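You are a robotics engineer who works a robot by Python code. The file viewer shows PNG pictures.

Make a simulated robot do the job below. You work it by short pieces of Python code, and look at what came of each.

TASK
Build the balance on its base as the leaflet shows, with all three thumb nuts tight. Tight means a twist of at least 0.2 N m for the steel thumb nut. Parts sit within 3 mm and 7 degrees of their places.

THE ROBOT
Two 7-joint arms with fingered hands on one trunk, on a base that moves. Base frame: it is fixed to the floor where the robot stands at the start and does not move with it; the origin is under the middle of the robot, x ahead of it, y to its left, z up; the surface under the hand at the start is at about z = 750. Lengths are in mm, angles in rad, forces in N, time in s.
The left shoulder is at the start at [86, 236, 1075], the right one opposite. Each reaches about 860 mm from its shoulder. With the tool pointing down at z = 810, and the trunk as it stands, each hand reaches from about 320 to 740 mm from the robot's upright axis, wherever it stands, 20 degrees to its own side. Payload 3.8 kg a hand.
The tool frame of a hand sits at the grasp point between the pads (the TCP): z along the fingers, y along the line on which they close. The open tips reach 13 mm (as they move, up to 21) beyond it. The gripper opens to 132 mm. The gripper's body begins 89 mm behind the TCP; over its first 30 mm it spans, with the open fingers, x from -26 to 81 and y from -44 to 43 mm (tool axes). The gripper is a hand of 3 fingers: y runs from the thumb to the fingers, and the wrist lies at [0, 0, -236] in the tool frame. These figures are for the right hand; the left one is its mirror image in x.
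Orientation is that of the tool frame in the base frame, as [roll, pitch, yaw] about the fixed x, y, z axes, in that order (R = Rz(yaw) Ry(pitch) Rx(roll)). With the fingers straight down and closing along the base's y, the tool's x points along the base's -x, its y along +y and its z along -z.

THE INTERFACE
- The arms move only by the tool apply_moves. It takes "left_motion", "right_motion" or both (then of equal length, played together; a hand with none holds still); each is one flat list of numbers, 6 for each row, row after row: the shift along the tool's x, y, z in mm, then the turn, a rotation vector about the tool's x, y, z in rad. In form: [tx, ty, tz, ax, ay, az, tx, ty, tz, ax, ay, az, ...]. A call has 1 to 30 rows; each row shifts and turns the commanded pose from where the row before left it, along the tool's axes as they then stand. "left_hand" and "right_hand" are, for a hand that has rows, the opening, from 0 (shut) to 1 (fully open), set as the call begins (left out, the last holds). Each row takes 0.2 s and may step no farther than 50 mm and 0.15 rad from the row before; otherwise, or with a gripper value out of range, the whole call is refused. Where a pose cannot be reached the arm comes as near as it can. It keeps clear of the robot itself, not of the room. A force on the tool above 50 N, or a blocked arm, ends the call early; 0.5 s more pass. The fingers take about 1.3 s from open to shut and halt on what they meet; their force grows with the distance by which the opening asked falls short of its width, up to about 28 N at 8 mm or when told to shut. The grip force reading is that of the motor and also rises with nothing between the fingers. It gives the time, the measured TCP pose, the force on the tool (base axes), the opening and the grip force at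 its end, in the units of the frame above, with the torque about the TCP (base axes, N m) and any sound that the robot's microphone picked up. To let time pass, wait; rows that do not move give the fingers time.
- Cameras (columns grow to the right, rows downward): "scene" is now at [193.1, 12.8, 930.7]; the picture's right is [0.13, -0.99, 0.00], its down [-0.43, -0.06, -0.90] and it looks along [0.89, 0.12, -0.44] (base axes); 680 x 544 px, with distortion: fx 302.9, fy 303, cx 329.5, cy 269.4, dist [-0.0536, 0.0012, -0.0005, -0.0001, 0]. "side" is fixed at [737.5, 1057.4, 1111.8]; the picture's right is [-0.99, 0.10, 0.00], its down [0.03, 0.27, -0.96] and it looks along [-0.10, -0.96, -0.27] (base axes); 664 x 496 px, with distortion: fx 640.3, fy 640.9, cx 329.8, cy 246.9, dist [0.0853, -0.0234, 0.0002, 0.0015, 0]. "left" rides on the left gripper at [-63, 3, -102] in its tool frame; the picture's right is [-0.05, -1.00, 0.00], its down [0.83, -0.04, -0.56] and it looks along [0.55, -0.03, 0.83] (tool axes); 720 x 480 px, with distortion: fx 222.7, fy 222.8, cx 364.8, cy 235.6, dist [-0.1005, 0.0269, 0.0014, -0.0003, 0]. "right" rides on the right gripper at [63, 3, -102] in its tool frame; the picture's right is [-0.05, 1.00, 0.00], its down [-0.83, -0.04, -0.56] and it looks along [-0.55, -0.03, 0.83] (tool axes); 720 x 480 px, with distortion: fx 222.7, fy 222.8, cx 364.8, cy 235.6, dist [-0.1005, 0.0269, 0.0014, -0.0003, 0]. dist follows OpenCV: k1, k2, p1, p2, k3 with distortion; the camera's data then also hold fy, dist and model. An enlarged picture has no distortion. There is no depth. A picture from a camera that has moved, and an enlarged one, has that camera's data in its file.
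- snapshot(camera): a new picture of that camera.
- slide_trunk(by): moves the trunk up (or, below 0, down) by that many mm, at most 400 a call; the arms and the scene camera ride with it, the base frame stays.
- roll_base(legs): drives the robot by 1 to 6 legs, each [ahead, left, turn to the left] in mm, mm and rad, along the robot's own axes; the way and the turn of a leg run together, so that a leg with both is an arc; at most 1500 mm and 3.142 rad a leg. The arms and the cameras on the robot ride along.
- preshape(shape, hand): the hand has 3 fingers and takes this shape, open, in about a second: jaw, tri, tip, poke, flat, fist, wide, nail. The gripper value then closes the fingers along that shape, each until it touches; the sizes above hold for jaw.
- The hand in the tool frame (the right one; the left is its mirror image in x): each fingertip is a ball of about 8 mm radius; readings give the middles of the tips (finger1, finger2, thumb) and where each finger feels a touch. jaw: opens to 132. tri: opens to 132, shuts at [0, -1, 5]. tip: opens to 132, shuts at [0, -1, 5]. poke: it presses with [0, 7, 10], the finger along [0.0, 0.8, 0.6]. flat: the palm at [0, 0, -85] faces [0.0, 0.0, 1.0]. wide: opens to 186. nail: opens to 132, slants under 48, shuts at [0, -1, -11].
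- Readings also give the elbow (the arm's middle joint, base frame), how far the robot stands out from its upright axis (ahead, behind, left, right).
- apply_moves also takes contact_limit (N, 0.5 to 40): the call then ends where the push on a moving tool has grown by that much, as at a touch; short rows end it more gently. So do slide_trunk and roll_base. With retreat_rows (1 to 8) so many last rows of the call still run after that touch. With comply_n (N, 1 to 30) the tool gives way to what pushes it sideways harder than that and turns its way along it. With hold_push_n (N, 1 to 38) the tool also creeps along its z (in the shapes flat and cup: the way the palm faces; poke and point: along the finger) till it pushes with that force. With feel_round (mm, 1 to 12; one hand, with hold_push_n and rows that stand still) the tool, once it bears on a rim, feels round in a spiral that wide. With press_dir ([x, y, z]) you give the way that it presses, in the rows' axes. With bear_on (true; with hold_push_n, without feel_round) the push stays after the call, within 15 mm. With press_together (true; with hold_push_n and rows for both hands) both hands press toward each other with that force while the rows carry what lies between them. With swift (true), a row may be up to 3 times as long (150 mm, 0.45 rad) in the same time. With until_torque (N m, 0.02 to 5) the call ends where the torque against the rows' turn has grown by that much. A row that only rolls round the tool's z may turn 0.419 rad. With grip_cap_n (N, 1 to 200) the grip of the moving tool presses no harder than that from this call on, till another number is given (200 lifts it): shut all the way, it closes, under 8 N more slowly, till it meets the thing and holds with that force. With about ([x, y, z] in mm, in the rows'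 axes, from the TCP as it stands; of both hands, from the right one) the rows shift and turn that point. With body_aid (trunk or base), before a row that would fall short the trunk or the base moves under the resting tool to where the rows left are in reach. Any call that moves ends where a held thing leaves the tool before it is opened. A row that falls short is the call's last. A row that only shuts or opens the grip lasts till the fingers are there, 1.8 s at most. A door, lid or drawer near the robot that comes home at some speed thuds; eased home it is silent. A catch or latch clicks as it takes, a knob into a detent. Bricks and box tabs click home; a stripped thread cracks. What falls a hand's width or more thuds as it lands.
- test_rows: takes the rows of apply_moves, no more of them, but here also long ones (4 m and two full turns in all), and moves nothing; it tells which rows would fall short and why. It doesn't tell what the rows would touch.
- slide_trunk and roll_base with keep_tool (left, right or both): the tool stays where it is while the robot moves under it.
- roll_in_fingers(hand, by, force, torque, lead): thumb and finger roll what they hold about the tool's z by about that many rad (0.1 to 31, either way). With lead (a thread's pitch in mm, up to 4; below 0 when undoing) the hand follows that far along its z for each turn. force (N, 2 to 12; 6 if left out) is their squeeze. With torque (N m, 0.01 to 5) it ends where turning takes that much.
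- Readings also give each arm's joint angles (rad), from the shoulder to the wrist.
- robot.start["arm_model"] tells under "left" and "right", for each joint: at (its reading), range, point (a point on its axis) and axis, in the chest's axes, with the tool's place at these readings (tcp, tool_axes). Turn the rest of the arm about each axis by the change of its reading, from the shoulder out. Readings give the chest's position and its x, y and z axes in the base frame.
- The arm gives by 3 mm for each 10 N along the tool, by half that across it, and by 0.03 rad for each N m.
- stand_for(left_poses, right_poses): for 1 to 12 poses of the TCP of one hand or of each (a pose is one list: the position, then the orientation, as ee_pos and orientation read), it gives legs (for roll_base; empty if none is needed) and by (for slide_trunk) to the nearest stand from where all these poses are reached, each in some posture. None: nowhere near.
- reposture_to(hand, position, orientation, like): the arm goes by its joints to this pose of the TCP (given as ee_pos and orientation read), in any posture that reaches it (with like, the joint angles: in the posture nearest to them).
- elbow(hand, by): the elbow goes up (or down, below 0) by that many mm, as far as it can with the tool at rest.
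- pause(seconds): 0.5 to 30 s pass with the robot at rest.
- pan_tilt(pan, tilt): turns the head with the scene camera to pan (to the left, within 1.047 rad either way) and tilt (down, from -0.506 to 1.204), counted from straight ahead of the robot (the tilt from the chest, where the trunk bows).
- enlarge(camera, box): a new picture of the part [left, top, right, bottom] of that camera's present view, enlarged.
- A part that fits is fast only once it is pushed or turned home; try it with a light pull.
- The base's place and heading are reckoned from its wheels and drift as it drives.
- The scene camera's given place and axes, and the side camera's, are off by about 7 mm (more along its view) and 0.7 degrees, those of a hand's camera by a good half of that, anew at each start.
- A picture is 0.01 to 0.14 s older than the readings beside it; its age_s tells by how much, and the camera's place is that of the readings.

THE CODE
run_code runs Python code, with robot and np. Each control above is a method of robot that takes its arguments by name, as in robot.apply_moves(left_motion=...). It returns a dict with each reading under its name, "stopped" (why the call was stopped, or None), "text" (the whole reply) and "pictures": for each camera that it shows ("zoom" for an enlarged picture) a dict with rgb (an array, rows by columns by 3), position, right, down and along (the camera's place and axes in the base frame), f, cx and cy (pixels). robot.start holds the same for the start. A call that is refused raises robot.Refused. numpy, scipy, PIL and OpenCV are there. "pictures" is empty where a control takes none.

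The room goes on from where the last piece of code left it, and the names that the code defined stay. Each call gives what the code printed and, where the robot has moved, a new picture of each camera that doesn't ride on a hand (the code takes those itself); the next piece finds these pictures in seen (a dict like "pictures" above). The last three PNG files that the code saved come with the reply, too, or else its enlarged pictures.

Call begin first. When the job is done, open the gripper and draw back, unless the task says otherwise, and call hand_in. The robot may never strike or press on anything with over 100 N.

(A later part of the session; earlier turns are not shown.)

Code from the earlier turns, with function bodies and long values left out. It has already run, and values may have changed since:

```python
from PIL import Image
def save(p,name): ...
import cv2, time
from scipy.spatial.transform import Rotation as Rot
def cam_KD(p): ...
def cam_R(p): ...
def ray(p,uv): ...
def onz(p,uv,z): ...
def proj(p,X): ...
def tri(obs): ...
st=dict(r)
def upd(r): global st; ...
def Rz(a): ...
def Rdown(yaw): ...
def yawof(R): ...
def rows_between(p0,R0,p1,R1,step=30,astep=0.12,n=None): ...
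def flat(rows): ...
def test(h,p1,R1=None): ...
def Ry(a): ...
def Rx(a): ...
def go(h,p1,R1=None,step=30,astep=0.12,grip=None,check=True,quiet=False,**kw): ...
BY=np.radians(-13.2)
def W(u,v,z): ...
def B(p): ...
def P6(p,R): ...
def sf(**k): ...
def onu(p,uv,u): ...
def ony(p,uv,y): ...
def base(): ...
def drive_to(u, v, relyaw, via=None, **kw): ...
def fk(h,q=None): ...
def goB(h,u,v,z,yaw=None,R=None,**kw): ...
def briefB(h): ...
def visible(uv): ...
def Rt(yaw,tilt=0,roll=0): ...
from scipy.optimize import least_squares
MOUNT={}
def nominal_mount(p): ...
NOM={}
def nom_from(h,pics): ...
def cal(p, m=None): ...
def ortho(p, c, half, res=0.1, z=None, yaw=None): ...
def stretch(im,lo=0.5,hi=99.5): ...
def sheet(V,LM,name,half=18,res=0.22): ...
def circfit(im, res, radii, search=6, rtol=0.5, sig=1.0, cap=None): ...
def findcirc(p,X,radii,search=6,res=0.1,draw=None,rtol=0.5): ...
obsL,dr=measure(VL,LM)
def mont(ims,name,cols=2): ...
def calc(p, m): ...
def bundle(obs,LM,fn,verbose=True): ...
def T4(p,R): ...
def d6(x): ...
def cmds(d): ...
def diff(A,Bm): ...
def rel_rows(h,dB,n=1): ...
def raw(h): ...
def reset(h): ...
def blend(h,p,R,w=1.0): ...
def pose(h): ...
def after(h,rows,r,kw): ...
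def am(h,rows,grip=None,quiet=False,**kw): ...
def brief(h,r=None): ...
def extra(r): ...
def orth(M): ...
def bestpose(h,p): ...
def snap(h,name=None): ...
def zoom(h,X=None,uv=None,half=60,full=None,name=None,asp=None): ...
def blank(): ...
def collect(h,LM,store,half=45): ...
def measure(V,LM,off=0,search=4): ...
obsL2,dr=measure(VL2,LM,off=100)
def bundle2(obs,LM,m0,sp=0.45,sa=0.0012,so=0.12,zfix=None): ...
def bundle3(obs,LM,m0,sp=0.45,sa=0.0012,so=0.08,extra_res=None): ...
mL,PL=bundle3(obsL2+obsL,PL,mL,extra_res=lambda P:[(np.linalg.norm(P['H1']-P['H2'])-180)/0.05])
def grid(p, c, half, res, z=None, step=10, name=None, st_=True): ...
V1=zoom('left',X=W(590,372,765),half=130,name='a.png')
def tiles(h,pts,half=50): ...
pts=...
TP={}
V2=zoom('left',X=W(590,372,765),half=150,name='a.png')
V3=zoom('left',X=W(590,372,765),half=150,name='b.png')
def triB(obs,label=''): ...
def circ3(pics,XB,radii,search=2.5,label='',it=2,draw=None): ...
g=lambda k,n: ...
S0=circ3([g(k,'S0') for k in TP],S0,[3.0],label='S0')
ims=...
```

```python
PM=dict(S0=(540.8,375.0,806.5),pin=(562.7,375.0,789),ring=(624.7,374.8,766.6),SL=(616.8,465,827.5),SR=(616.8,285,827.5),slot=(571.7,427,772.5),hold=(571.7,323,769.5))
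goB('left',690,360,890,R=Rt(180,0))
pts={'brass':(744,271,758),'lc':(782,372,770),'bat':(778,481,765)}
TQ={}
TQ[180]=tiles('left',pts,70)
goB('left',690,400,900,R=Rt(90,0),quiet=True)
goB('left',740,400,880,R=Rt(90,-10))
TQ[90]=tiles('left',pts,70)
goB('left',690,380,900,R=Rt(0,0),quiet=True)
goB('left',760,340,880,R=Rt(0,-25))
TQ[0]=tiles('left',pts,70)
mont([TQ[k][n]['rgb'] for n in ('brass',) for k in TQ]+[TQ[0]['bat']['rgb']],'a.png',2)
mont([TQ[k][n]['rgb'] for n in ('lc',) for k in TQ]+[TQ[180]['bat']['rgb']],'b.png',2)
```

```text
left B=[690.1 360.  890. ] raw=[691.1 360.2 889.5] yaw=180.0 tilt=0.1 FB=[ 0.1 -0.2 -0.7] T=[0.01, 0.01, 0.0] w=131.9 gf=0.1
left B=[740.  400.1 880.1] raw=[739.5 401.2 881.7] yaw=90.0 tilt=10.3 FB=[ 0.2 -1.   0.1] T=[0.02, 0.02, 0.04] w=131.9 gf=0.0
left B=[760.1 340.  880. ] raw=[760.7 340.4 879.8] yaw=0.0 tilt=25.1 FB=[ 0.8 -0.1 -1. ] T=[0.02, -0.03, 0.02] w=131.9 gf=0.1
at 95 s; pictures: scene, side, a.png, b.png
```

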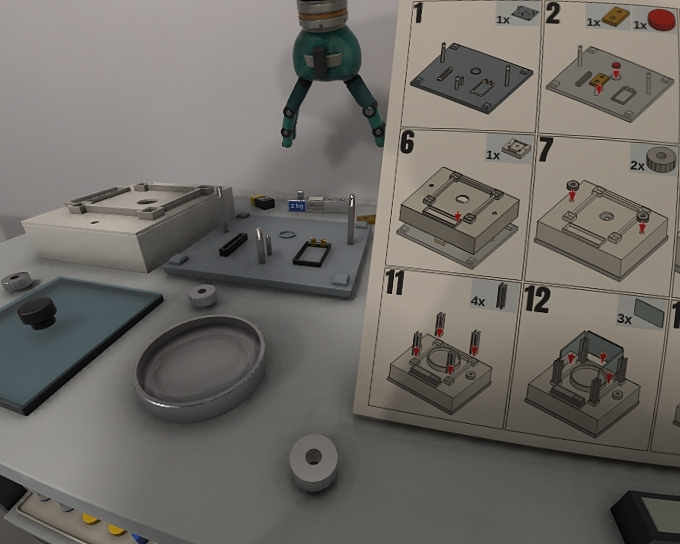

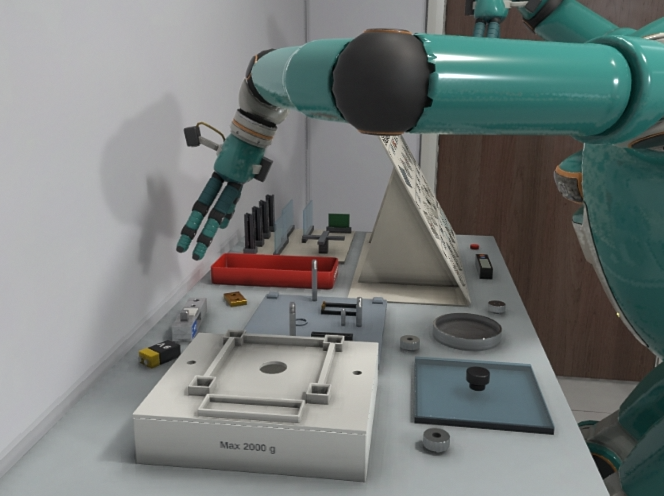

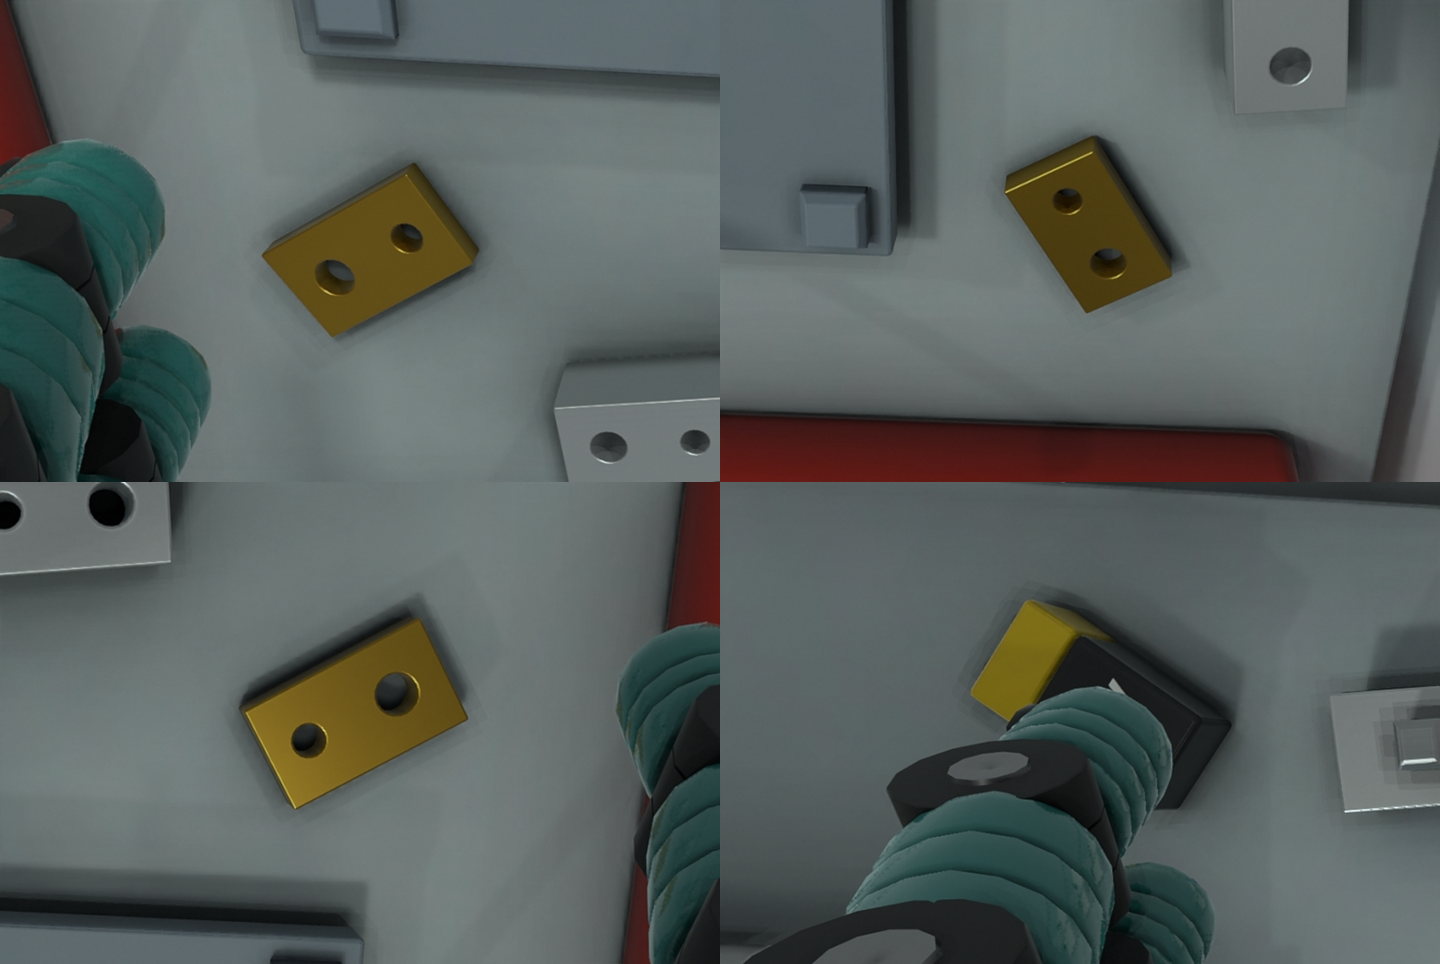

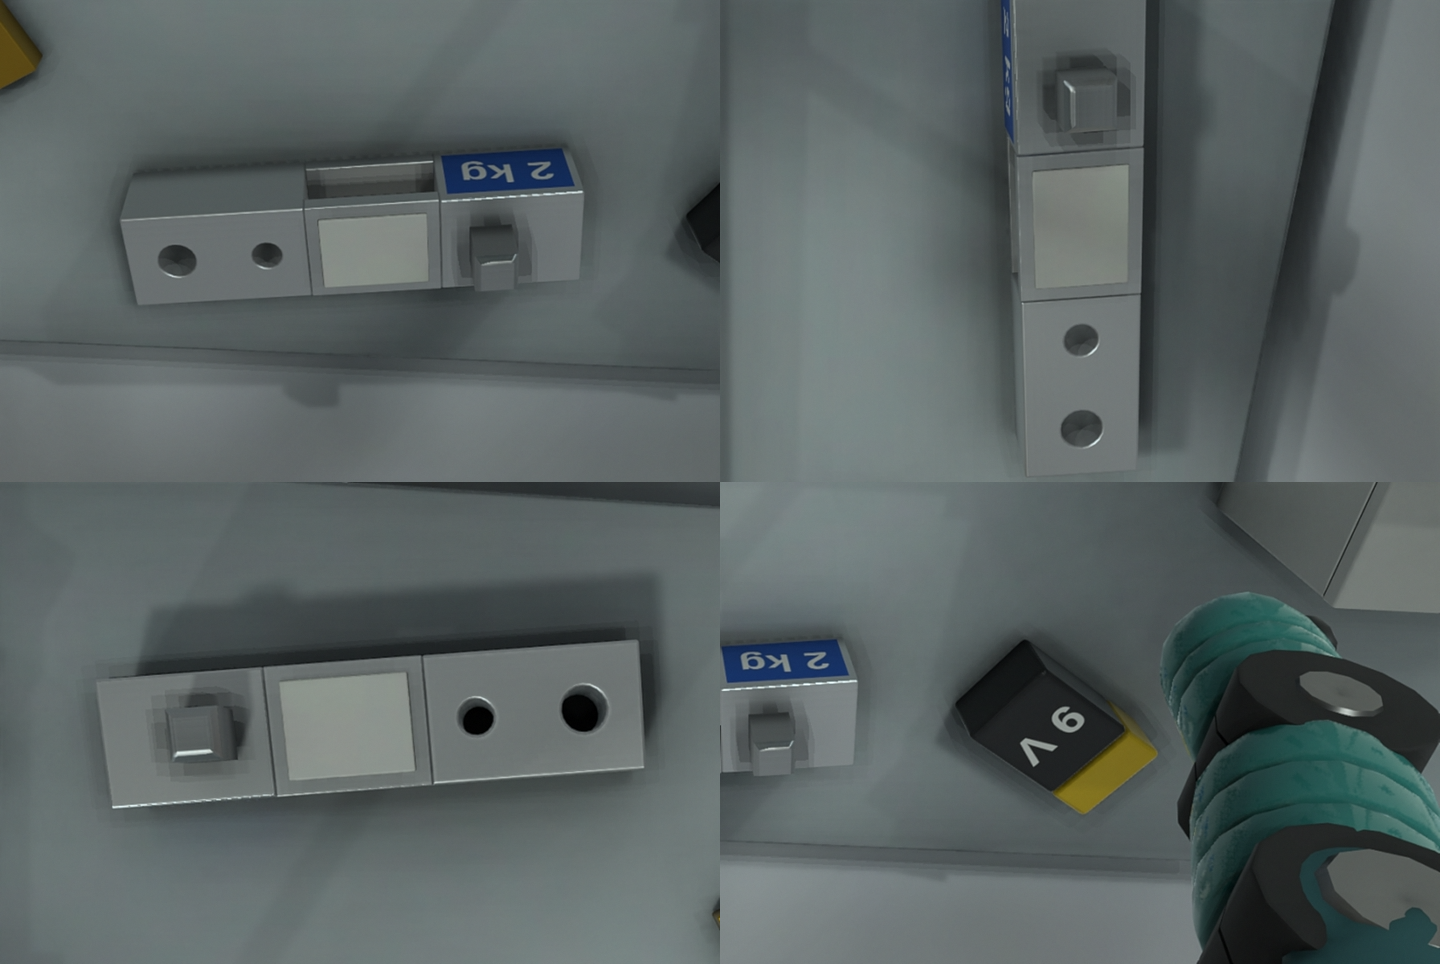

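```python
q=lambda k,n:TQ[k][n]
bA=triB([(q(180,'brass'),(335,277)),(q(90,'brass'),(388,263)),(q(0,'brass'),(397,211))],'brass big')
bB=triB([(q(180,'brass'),(407,238)),(q(90,'brass'),(348,201)),(q(0,'brass'),(309,258))],'brass small')
bA=circ3([q(k,'brass') for k in TQ],bA,[4.7]); bB=circ3([q(k,'brass') for k in TQ],bB,[3.7])
print(np.linalg.norm(bA-bB), np.degrees(np.arctan2(*(bB-bA)[[1,0]])))
triB([(q(180,'brass'),(263,256)),(q(90,'brass'),(367,312)),(q(0,'brass'),(467,236))],'brass corner')
lA=triB([(q(180,'lc'),(177,260)),(q(90,'lc'),(362,429)),(q(0,'lc'),(583,226))],'lc big')
lB=triB([(q(180,'lc'),(267,255)),(q(90,'lc'),(361,340)),(q(0,'lc'),(476,235))],'lc small')
lA=circ3([q(k,'lc') for k in TQ],lA,[4.7]); lB=circ3([q(k,'lc') for k in TQ],lB,[3.7])
triB([(q(180,'lc'),(494,277)),(q(90,'lc'),(371,107)),(q(0,'lc'),(195,248))],'peg top')
for uv in [(0,341),(719,371)]: print('table edge',B(onz(cal(q(180,'lc')),uv,751.5)))
for uv in [(0,352),(719,382)]: print('wall/skirt',B(onz(cal(q(180,'lc')),uv,751.5)))
ims=[grid(q(0,'brass'),(745,272,bA[2]),(30,30),0.12,step=5),grid(q(180,'bat'),(778,481,769),(35,30),0.12,step=5)]
Image.fromarray(np.hstack(ims)).save('a.png')
grid(q(0,'lc'),(782,370,lA[2]),(65,25),0.12,step=5,name='b.png')
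mont([q(90,'bat')['rgb']],'c.png',1)
```

```text
brass big [751.37 261.45 757.86] [0.74, 0.67, 0.19]
brass small [740.01 280.27 758.02] [0.72, 0.64, 0.32]
 [751.23 261.61 758.03] [0.9, 0.73, 0.29] [4.75]
 [739.85 280.34 757.99] [0.89, 0.71, 0.28] [3.78]
21.918138847947027 121.27327421295595
brass corner [746.62 245.16 757.85] [0.83, 0.76, 0.27]
lc big [788.64 328.47 771.73] [0.62, 0.44, 0.29]
lc small [785.77 350.27 771.82] [0.62, 0.55, 0.32]
 [788.59 328.44 771.58] [0.71, 0.61, 0.21] [4.66]
 [785.84 350.28 771.56] [0.71, 0.57, 0.21] [3.69]
peg top [779.57 403.39 784.89] [0.85, 0.85, 0.12]
table edge [834.235 275.238 751.5  ]
table edge [833.948 478.376 751.5  ]
wall/skirt [838.261 274.806 751.5  ]
wall/skirt [838.046 479.386 751.5  ]
at 95 s; pictures: a.png, b.png, c.png
```

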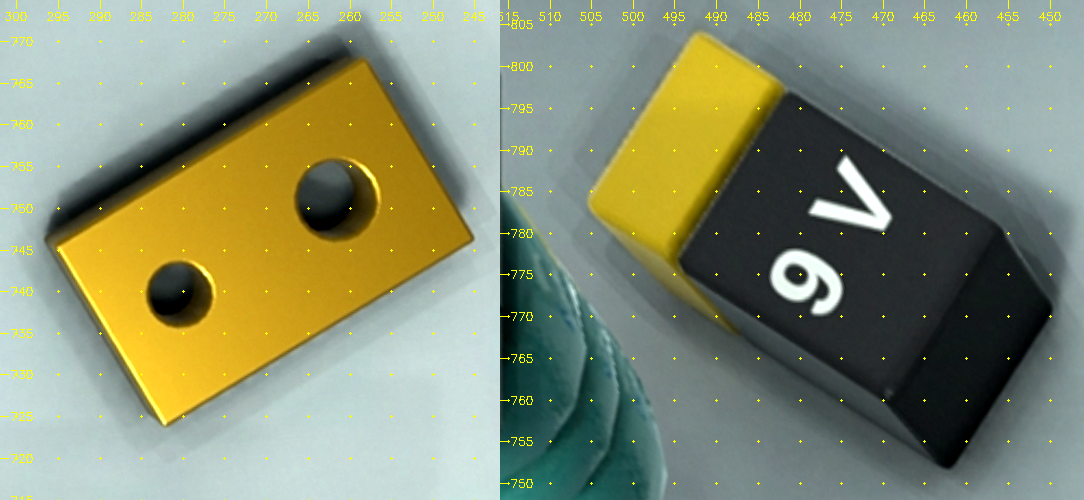

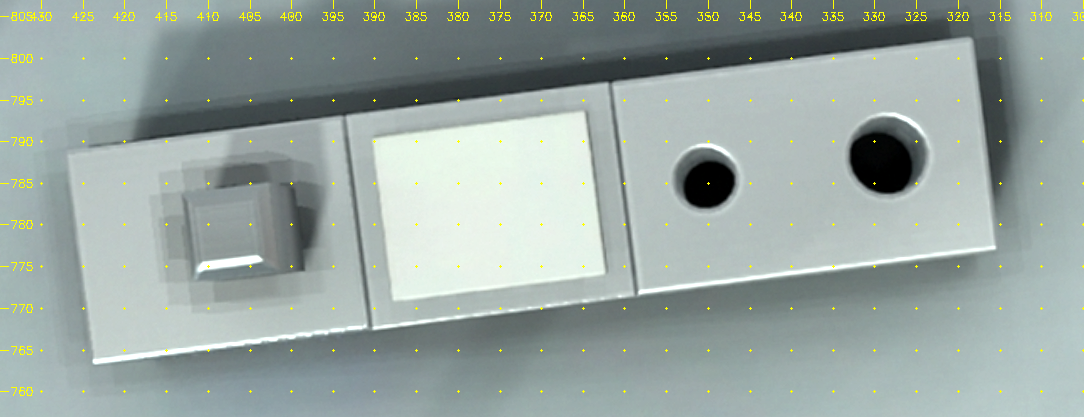

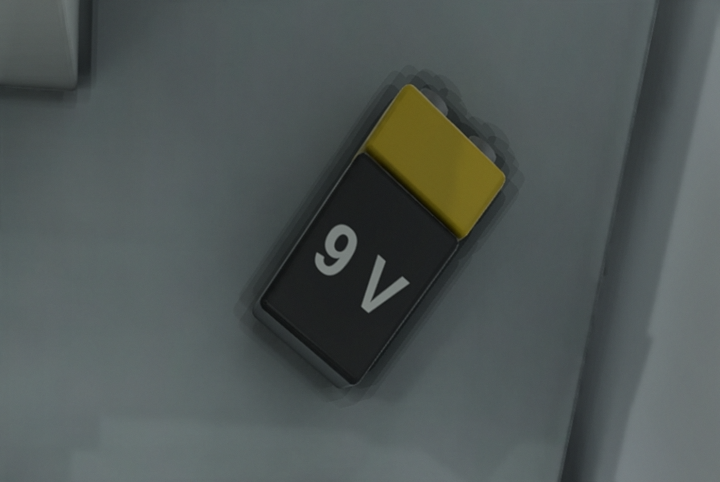

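```python
goB('left',620,430,920,R=Rt(0,0))
def shape(h,s):
    r=upd(robot.preshape(shape=s,hand=h)); extra(r); return r
def grip(h,g,n=1,quiet=True,**kw):
    return am(h,[[0]*6]*n,grip=g,quiet=quiet,**kw)
ims=[]
for s in ('nail','tip','tri','jaw'):
    shape('left',s); print(s,st['left_grip_width'],st['left_fingertips'])
    for g_ in (0.3,0.19):
        grip('left',g_); print('  ',g_,st['left_grip_width'],st['left_fingertips'])
    ims.append(zoom('left',uv=(360,280),half=200)['rgb'][::2,::2])
    sd=robot.snapshot(camera='scene')['pictures']['scene']
    ims.append(zoom('scene',uv=proj(sd,pose('left')[0]+[0,0,30]),half=70)['rgb'][::2,::2])
mont(ims,'a.png',4)
```

```text
left B=[620. 430. 920.] raw=[619.6 429.8 920. ] yaw=0.0 tilt=0.4 FB=[ 1.1 -0.2 -0.1] T=[0.0, 0.01, -0.02] w=131.9 gf=0.0
nail 131.9 [[-12.1, 74.3, 4.7], [12.1, 73.9, 5.6], [-0.7, -74.4, 4.0]]
   0.3 39.0 [[-12.4, 27.9, -11.1], [12.2, 27.7, -10.2], [0.2, -29.0, -11.5]]
   0.19 23.5 [[-12.7, 18.8, -11.6], [12.4, 18.5, -10.4], [-0.1, -21.3, -12.4]]
tip 127.1 [[-12.3, 73.2, 6.0], [12.1, 73.4, 6.4], [0.0, -72.4, 5.5]]
   0.3 39.5 [[-12.8, 27.1, 4.5], [11.7, 27.5, 5.1], [0.1, -28.2, 3.8]]
   0.19 24.8 [[-12.0, 18.4, 4.7], [11.3, 19.0, 5.0], [0.1, -20.3, 3.1]]
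tri 130.2 [[-12.0, 72.2, 6.1], [11.7, 71.8, 6.2], [-0.3, -73.0, 5.3]]
   0.3 36.5 [[-12.3, 24.7, 5.5], [11.7, 25.7, 4.8], [0.2, -27.5, 4.3]]
   0.19 25.5 [[-11.3, 21.8, 4.7], [12.3, 20.9, 4.8], [-0.1, -20.9, 4.2]]
jaw 131.2 [[-12.3, 71.7, 6.2], [11.8, 71.9, 7.0], [0.0, -73.6, 5.0]]
   0.3 39.3 [[-12.2, 27.0, 4.9], [11.7, 27.2, 4.8], [-0.2, -28.3, 3.3]]
   0.19 23.9 [[-11.3, 20.8, 6.3], [12.4, 20.9, 7.1], [0.0, -22.2, 3.7]]
at 114 s; pictures: scene, side, a.png
```

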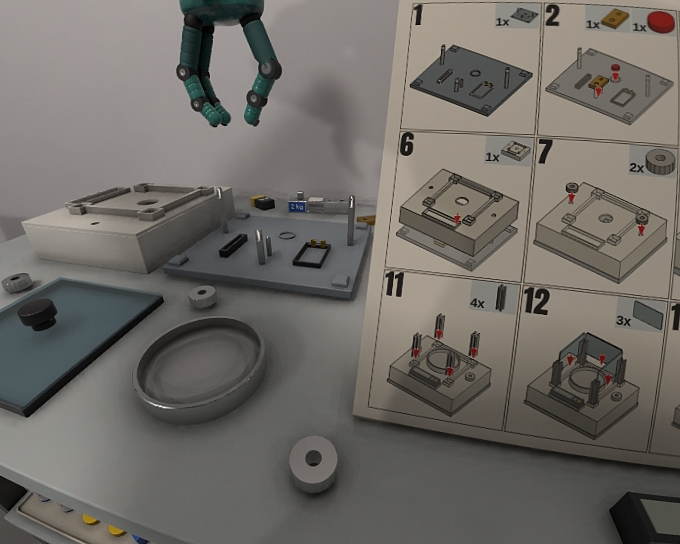

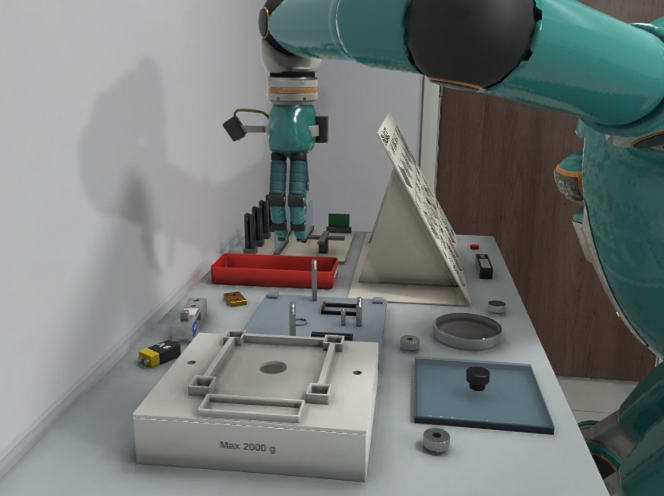

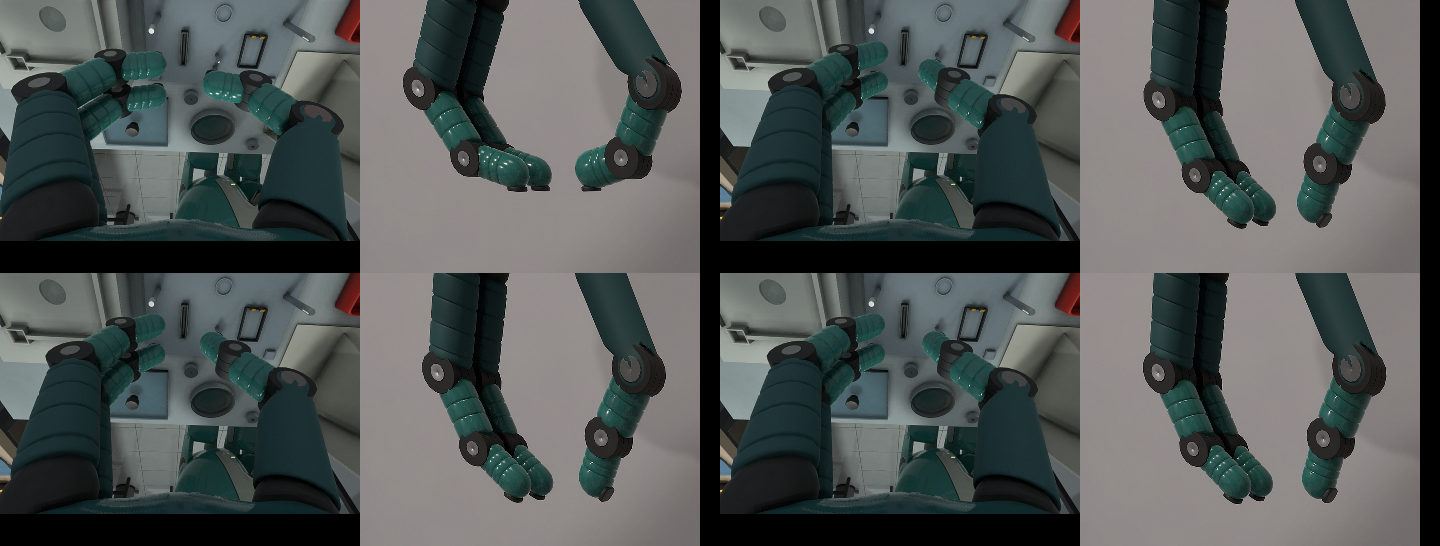

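```python
goB('left',560,400,930,R=Rt(22,0),quiet=True)
def outline(h,name=None):
    p,R=pose(h); sd=robot.snapshot(camera='scene')['pictures']['scene']
    z=zoom('scene',uv=proj(sd,p+[0,0,20]),half=75)
    ys=np.arange(-75,75,0.2); zs=np.arange(-60,25,0.2); Y,Zz=np.meshgrid(ys,zs)
    X=p+np.stack([0*Y,-Y,Zz],-1).reshape(-1,3)@R.T
    uv=proj(z,X).reshape(*Y.shape,2).astype(np.float32)
    im=stretch(cv2.remap(z['rgb'],uv[...,0],uv[...,1],cv2.INTER_LINEAR)).copy()
    for y in range(-70,71,10):
        for zz in range(-60,21,10): cv2.drawMarker(im,(int((y+75)*5),int((zz+60)*5)),(255,255,0),cv2.MARKER_CROSS,4,1)
    for t in st[h+'_fingertips']: cv2.circle(im,(int((-t[1]+75)*5),int((t[2]+60)*5)),40,(255,0,0),1)
    return im
shape('left','nail'); grip('left',0.19); a=outline('left'); print(st['left_fingertips'])
shape('left','tip'); grip('left',0.19); b=outline('left'); print(st['left_fingertips'])
mont([a,b],'a.png',2)
```

```text
[[-11.9, 19.4, -10.0], [12.4, 19.4, -11.2], [-0.2, -21.6, -11.4]]
[[-11.9, 19.7, 4.0], [12.4, 20.0, 5.1], [-0.2, -22.2, 4.5]]
at 121 s; pictures: scene, side, a.png
```

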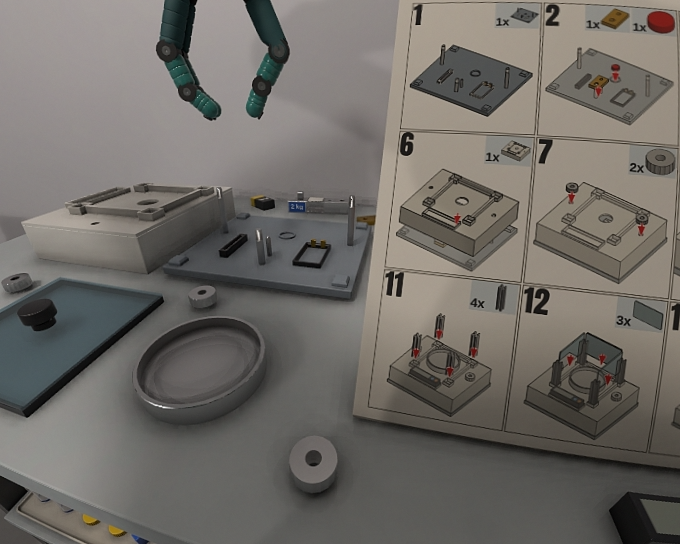

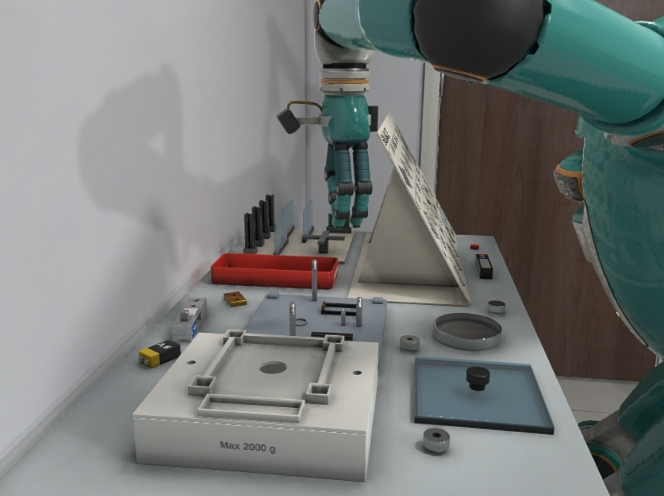

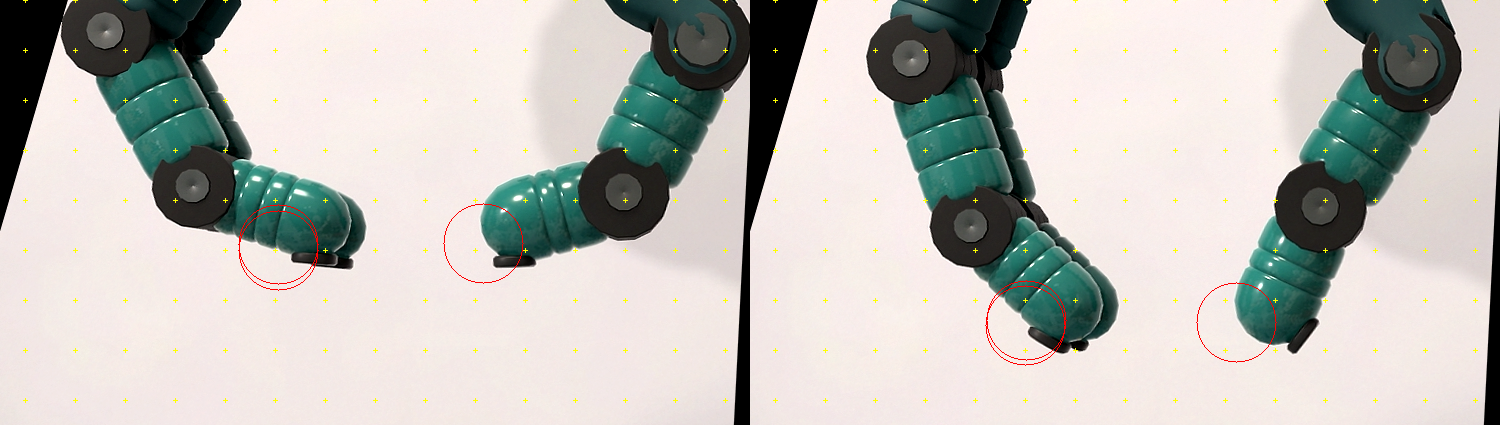

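```python
TZ=751.5
print('tray edge',B(onz(cal(q(90,'brass')),(300,420),785)),B(onz(cal(q(90,'brass')),(300,420),770)))
LEAF=[np.array([519,232,1026.]),np.array([519,-180,1026.])]
def segdist(a,b,c,d,n=25):
    t=np.linspace(0,1,n)[:,None]; P=a+(b-a)*t; e=d-c
    s=np.clip((P-c)@e/(e@e),0,1)[:,None]; return float(np.linalg.norm(P-(c+s*e),axis=1).min())
def clear(h):
    P=np.array([B(p) for p in fk(h)])
    return 'leaflet top to axes: upper arm %.0f forearm %.0f hand %.0f; elbow %s'%(segdist(P[1],P[3],*LEAF),segdist(P[3],P[5],*LEAF),segdist(P[5],P[7],*LEAF),P[3].round(0))
shape('left','nail'); grip('left',34/132)
by=np.degrees(np.arctan2(*(bB-bA)[[1,0]])); bd=(bB-bA)[:2]/np.linalg.norm((bB-bA)[:2])
bc=(bA+bB)[:2]/2-4*bd
def tgt(c,yaw,off):
    # TCP (bench) so that the tool point off=(x,y) lies over c
    return np.array(c[:2])-B(Rdown(BY+np.radians(yaw))@np.array([off[0],off[1],0]))[:2]
t=tgt(bc,by,(0,-0.7))
goB('left',680,380,900,by); print(clear('left'))
goB('left',*t,860,by); print(clear('left'))
goB('left',*t,790,by); print(clear('left'))
Z1=zoom('left',X=W(*bc,758),half=80,name='a.png')
a1,_,_=findcirc(cal(Z1),W(*bA),[4.7],search=3); a2,_,_=findcirc(cal(Z1),W(*bB),[3.7],search=3); print(B(a1),B(a2),bA,bB)
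```

```text
tray edge [730.561 234.703 785.   ] [730.06  219.798 770.   ]
left B=[680.  379.9 899.9] raw=[679.6 378.9 899. ] yaw=121.3 tilt=0.3 FB=[-0.2 -0.6 -0.3] T=[-0.01, 0.03, -0.03] w=34.9 gf=0.1
leaflet top to axes: upper arm 340 forearm 244 hand 218; elbow [ 490.  611. 1123.]
left B=[747.  267.2 859.9] raw=[747.2 267.2 858.1] yaw=121.3 tilt=0.1 FB=[ 0.3  0.4 -0.9] T=[-0.02, -0.01, 0.0] w=34.9 gf=0.1
leaflet top to axes: upper arm 253 forearm 202 hand 231; elbow [ 544.  486. 1083.]
left B=[747.1 267.2 789.8] raw=[748.5 266.7 787.3] yaw=121.3 tilt=0.0 FB=[-0.8 -0.1  0.7] T=[0.03, -0.01, 0.03] w=34.9 gf=0.1
leaflet top to axes: upper arm 245 forearm 190 hand 232; elbow [ 544.  482. 1048.]
[751.196 261.211 758.028] [739.736 279.982 757.988] [751.227 261.611 758.028] [739.848 280.345 757.988]
at 131 s; pictures: scene, side, a.png
```

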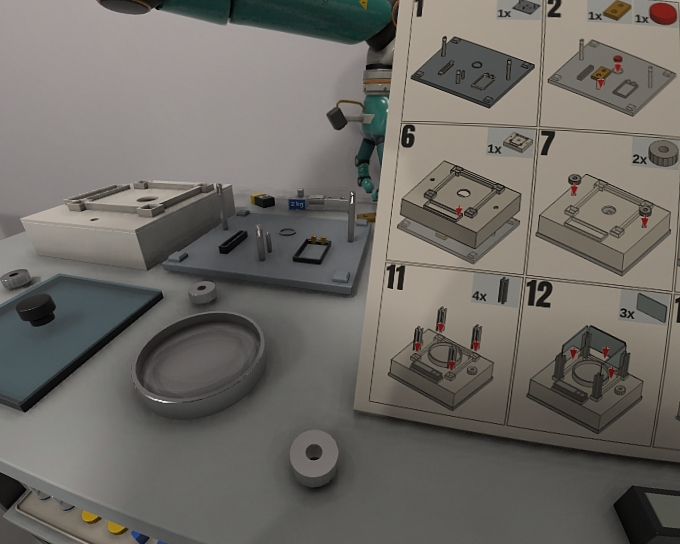

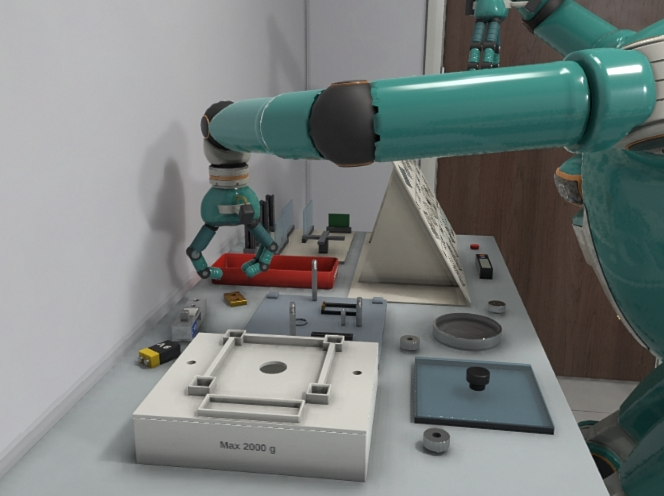

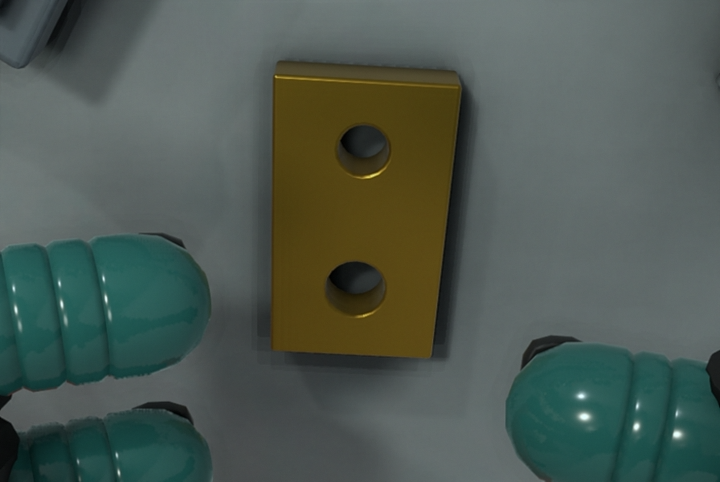

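```python
def down(h,dz,step=3,limit=3,**kw):
    # straight down (dz>0) in the base frame
    n=int(np.ceil(abs(dz)/step)); p,R=pose(h); d=R.T@np.array([0,0,-dz/n])
    rows=[list(d)+[0,0,0]]*n
    for i in range(0,n,30):
        k=dict(kw); 
        if limit: k['contact_limit']=limit
        r=am(h,rows[i:i+30],quiet=True,**k)
        if r['stopped']: break
    brief(h,r); extra(r); return r
def up(h,dz,step=8,**kw): return down(h,-dz,step,None,**kw)
goB('left',t[0]-0.05,t[1]-0.3,785,by,quiet=True)
r=down('left',785-755,step=4,limit=3)
Z1=zoom('left',uv=(360,235),half=130,name='a.png')
```

```text
left B=[747.1 266.9 755. ] raw=[748.2 266.7 755.4] yaw=121.3 tilt=0.0 FB=[ 0.2 -1.1 -0.2] T=[-0.01, 0.01, 0.01] w=34.9 gf=0.0
at 133 s; pictures: scene, side, a.png
```

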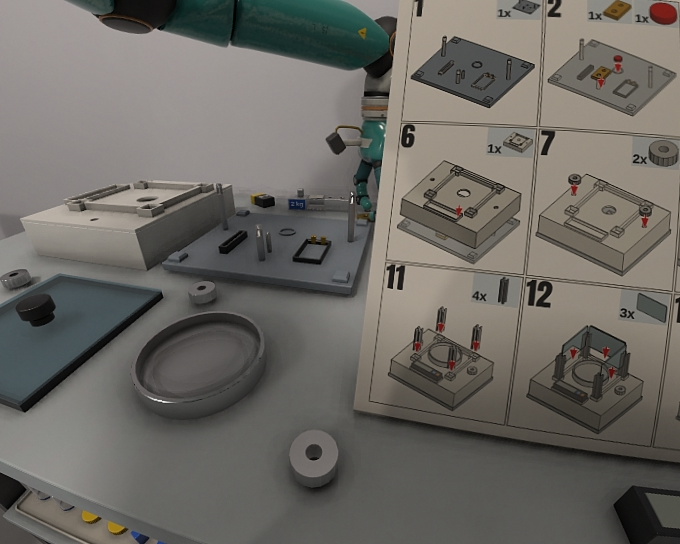

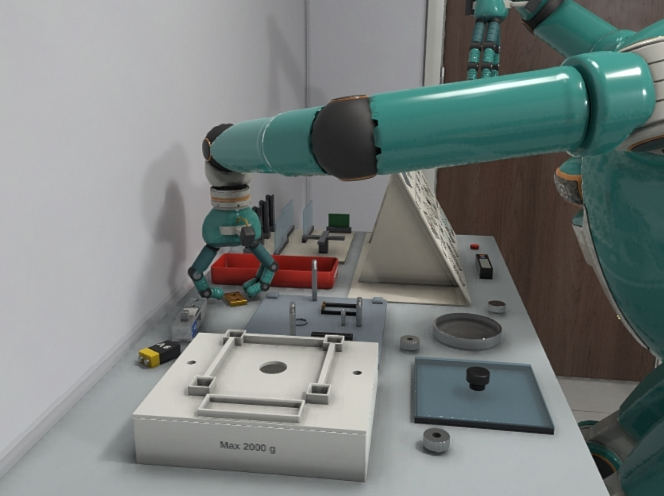

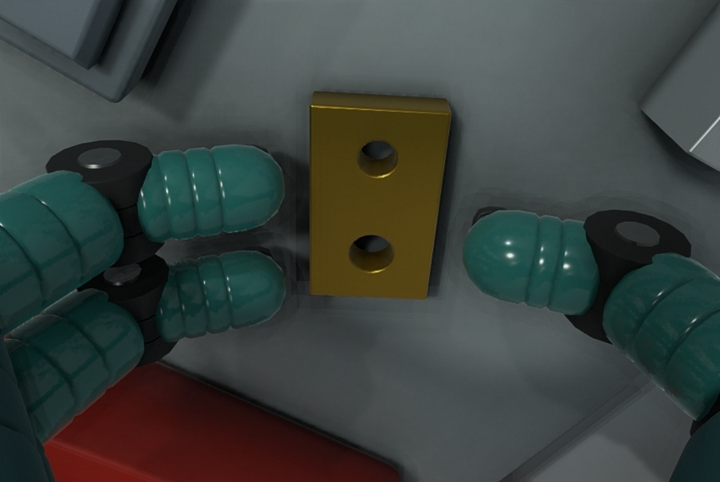

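```python
Z6=[[0]*6]
r=am('left',Z6*5,hold_push_n=3)
r=am('left',Z6*6,grip=0,grip_cap_n=5,hold_push_n=3); print(st['left_fingertips'])
Z1=zoom('left',uv=(360,235),half=100,name='a.png')
r=up('left',24); print(st['left_fingertips'])
Z2=zoom('left',uv=(360,235),half=100,name='b.png')
```

```text
left B=[747.3 267.5 750.1] raw=[747.3 267.5 750.1] yaw=121.5 tilt=0.0 FB=[-0.2 -0.5 -0.7] T=[0.0, -0.01, -0.01] w=34.9 gf=0.1
   >> left_mean force: [-0.26, -0.06, -0.31] | right_mean force: [0.16, 0.24, -0.03]
left B=[747.1 266.9 747.4] raw=[747.1 266.9 747.4] yaw=121.5 tilt=0.0 FB=[-0.6  0.2  3.1] T=[-0.02, 0.0, 0.01] w=21.1 gf=5.3
   >> left_mean force: [-0.04, 0.7, 3.16] | left_touch: [[-11.2, 10.6, -10.0], [11.4, 11.1, -9.8], [-0.3, -14.3, -9.8]] | right_mean force: [0.21, 0.22, 0.0]
[[-12.0, 16.2, -10.7], [11.9, 16.5, -10.6], [-0.6, -21.1, -11.7]]
left B=[746.7 267.1 771.8] raw=[746.4 267.3 772.2] yaw=121.5 tilt=0.0 FB=[-0.8  0.3 -0.7] T=[0.01, -0.01, 0.02] w=18.0 gf=5.1
   >> left_touch: [[-10.9, 10.6, -8.2], [12.3, 9.8, -8.2], [-1.6, -15.6, -2.2]]
[[-11.4, 15.7, -10.3], [12.0, 15.8, -10.9], [0.2, -21.2, -10.4]]
at 138 s; pictures: scene, side, a.png, b.png
```

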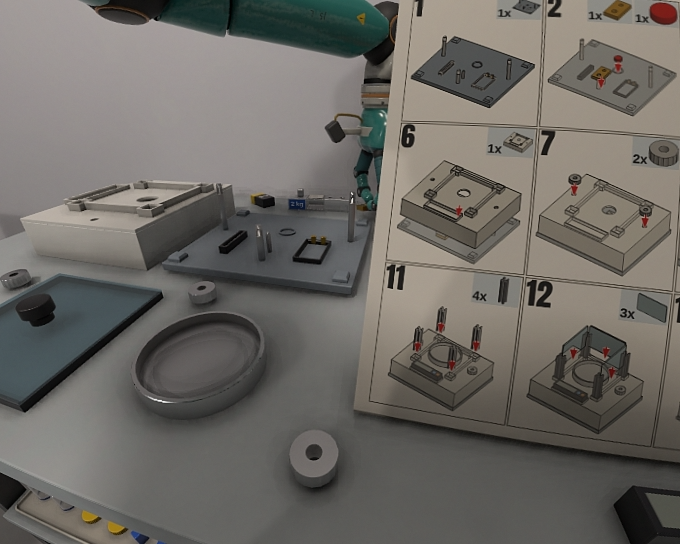

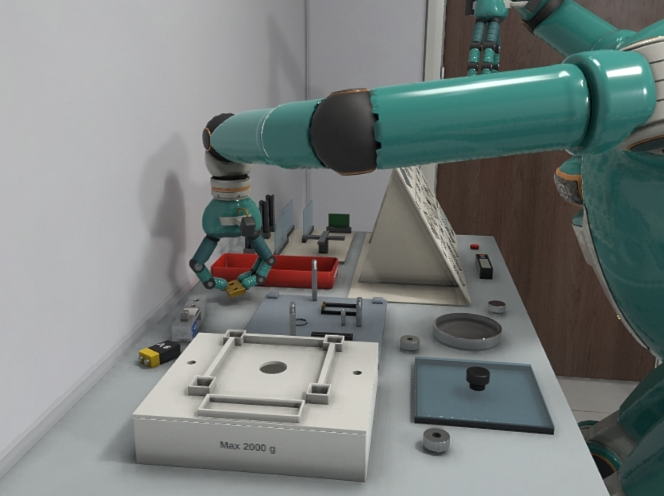

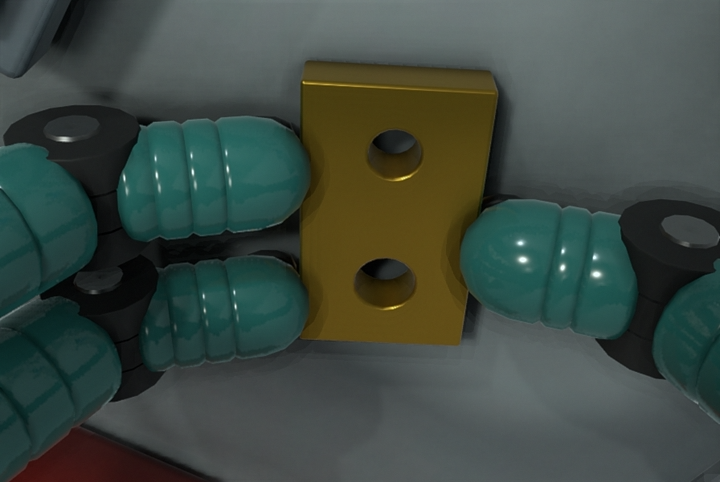

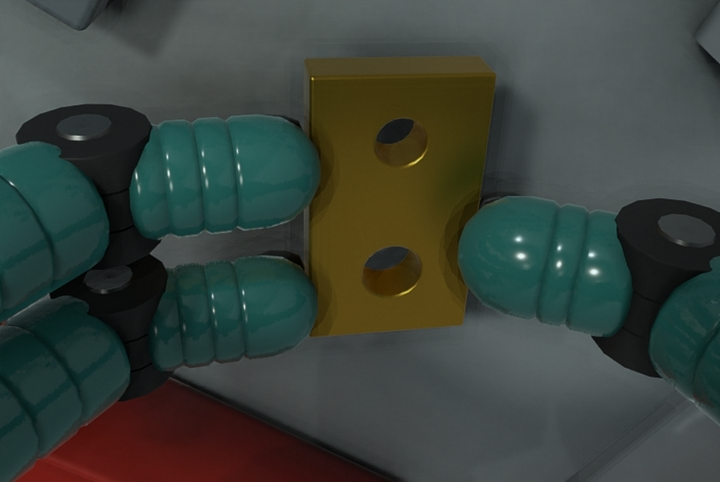

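```python
def toolcam(p):
    # the same picture, with the camera given in the tool frame
    return cal(dict(p,tcp=(np.zeros(3),np.eye(3))))
def pnp(p,obj,uv,x0):
    q=toolcam(p); obj=np.array(obj,float); uv=np.array(uv,float)
    f=lambda x:(proj(q,obj@Rot.from_rotvec(x[3:]).as_matrix().T+x[:3])-uv).ravel()
    o=least_squares(f,x0); print('pnp',o.x[:3].round(2),np.degrees(o.x[3:]).round(1),'res',np.abs(o.fun).max().round(1)); return o.x
# top face corners: x -22 (camera side) .. 22 ; y 12.5 (finger side)
obj=[(-22,12.5,0),(-22,-12.5,0),(22,-12.5,0),(22,12.5,0),(-10,0,0),(12,0,0)]
pnp(Z1,obj,[(301,82),(498,92),(461,344),(303,339),(395,155),(386,283)],np.r_[0,0,-9,0,0,0])
pnp(Z2,obj,[(310,75),(495,72),(464,324),(312,337),(401,143),(392,271)],np.r_[0,0,-9,0,0,0])
upd(robot.pause(seconds=3))
Z3=zoom('left',uv=(360,235),half=100,name='a.png'); print(st['left_grip_width'],st.get('left_touch'))
zoom('side',uv=(235,285),half=40,name='b.png');
```

```text
pnp [-3.11 -2.07 -9.49] [ 0.  -1.7 -0.3] res 9.3
pnp [-2.86 -3.03 -5.26] [-9.4  1.3 -0.7] res 7.7
17.8 [[-10.2, 9.8, -7.6], [12.1, 9.8, -7.8], [-1.2, -15.8, -3.0]]
at 141 s; pictures: scene, side, a.png, b.png
```

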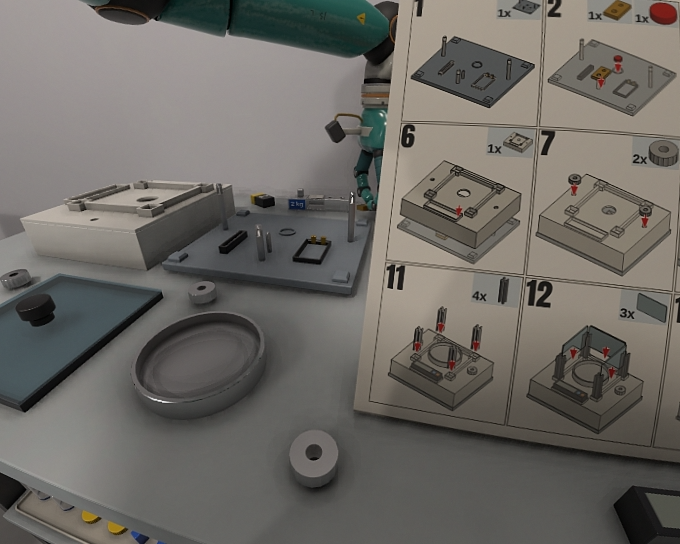

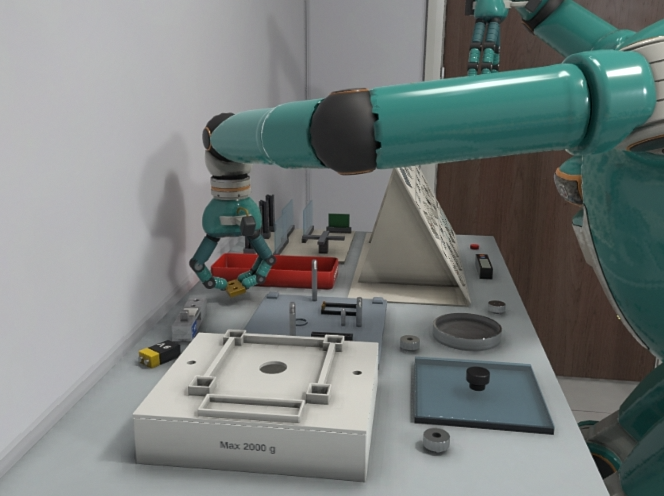

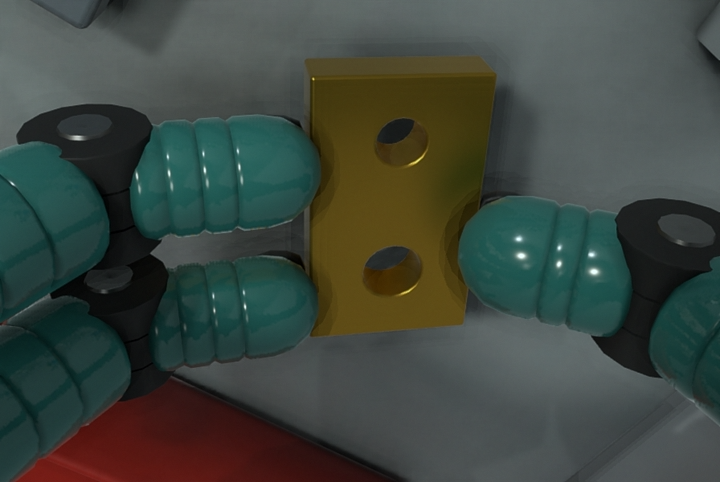

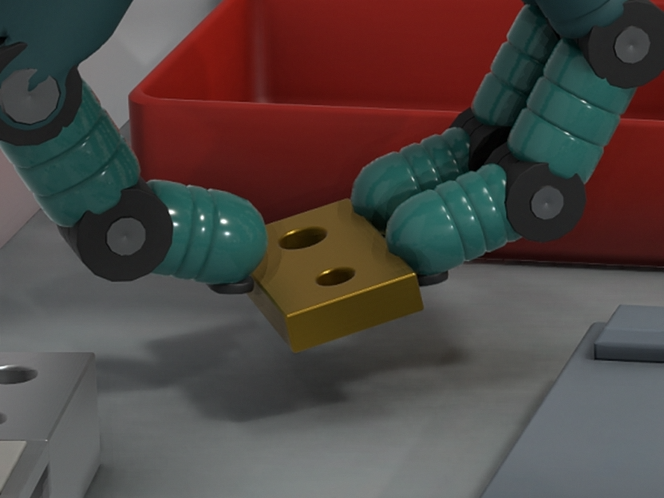

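```python
obj=[(-22,12.5,0),(-22,-12.5,0),(22,-12.5,0),(22,12.5,0),(-12,0,0),(10,0,0)]
pnp(Z1,obj,[(301,82),(498,92),(461,344),(303,339),(395,155),(386,283)],np.r_[0,0,-9,0,0,0])
pnp(Z2,obj,[(310,75),(495,72),(464,324),(312,337),(401,143),(392,271)],np.r_[0,0,-9,0,0,0])
def drawballs(p,tips):
    q=toolcam(p); im=stretch(p['rgb']).copy()
    for t in tips:
        t=np.array(t,float); d=t-q['position']; L=np.linalg.norm(d); d/=L
        e1=np.cross(d,[0,1,0]); e1/=np.linalg.norm(e1); e2=np.cross(d,e1)
        for a in np.linspace(0,6.28,40):
            uv=proj(q,t+8*(e1*np.cos(a)+e2*np.sin(a))); cv2.circle(im,(int(uv[0]),int(uv[1])),1,(255,0,0),-1)
    return im
tips=np.mean([[[-11.4, 15.7, -10.3], [12.0, 15.8, -10.9], [0.2, -21.2, -10.4]],st['left_fingertips']],0); print(tips)
Image.fromarray(drawballs(Z3,tips)).save('a.png')
```

```text
pnp [ -3.35  -1.99 -11.01] [ 0.  -2.7 -0.3] res 1.0
pnp [-3.11 -2.94 -6.91] [-9.5 -0.  -0.8] res 1.0
[[-11.4  15.7 -10.3]
 [ 12.   15.8 -10.9]
 [  0.2 -21.2 -10.4]]
at 141 s; pictures: a.png
```

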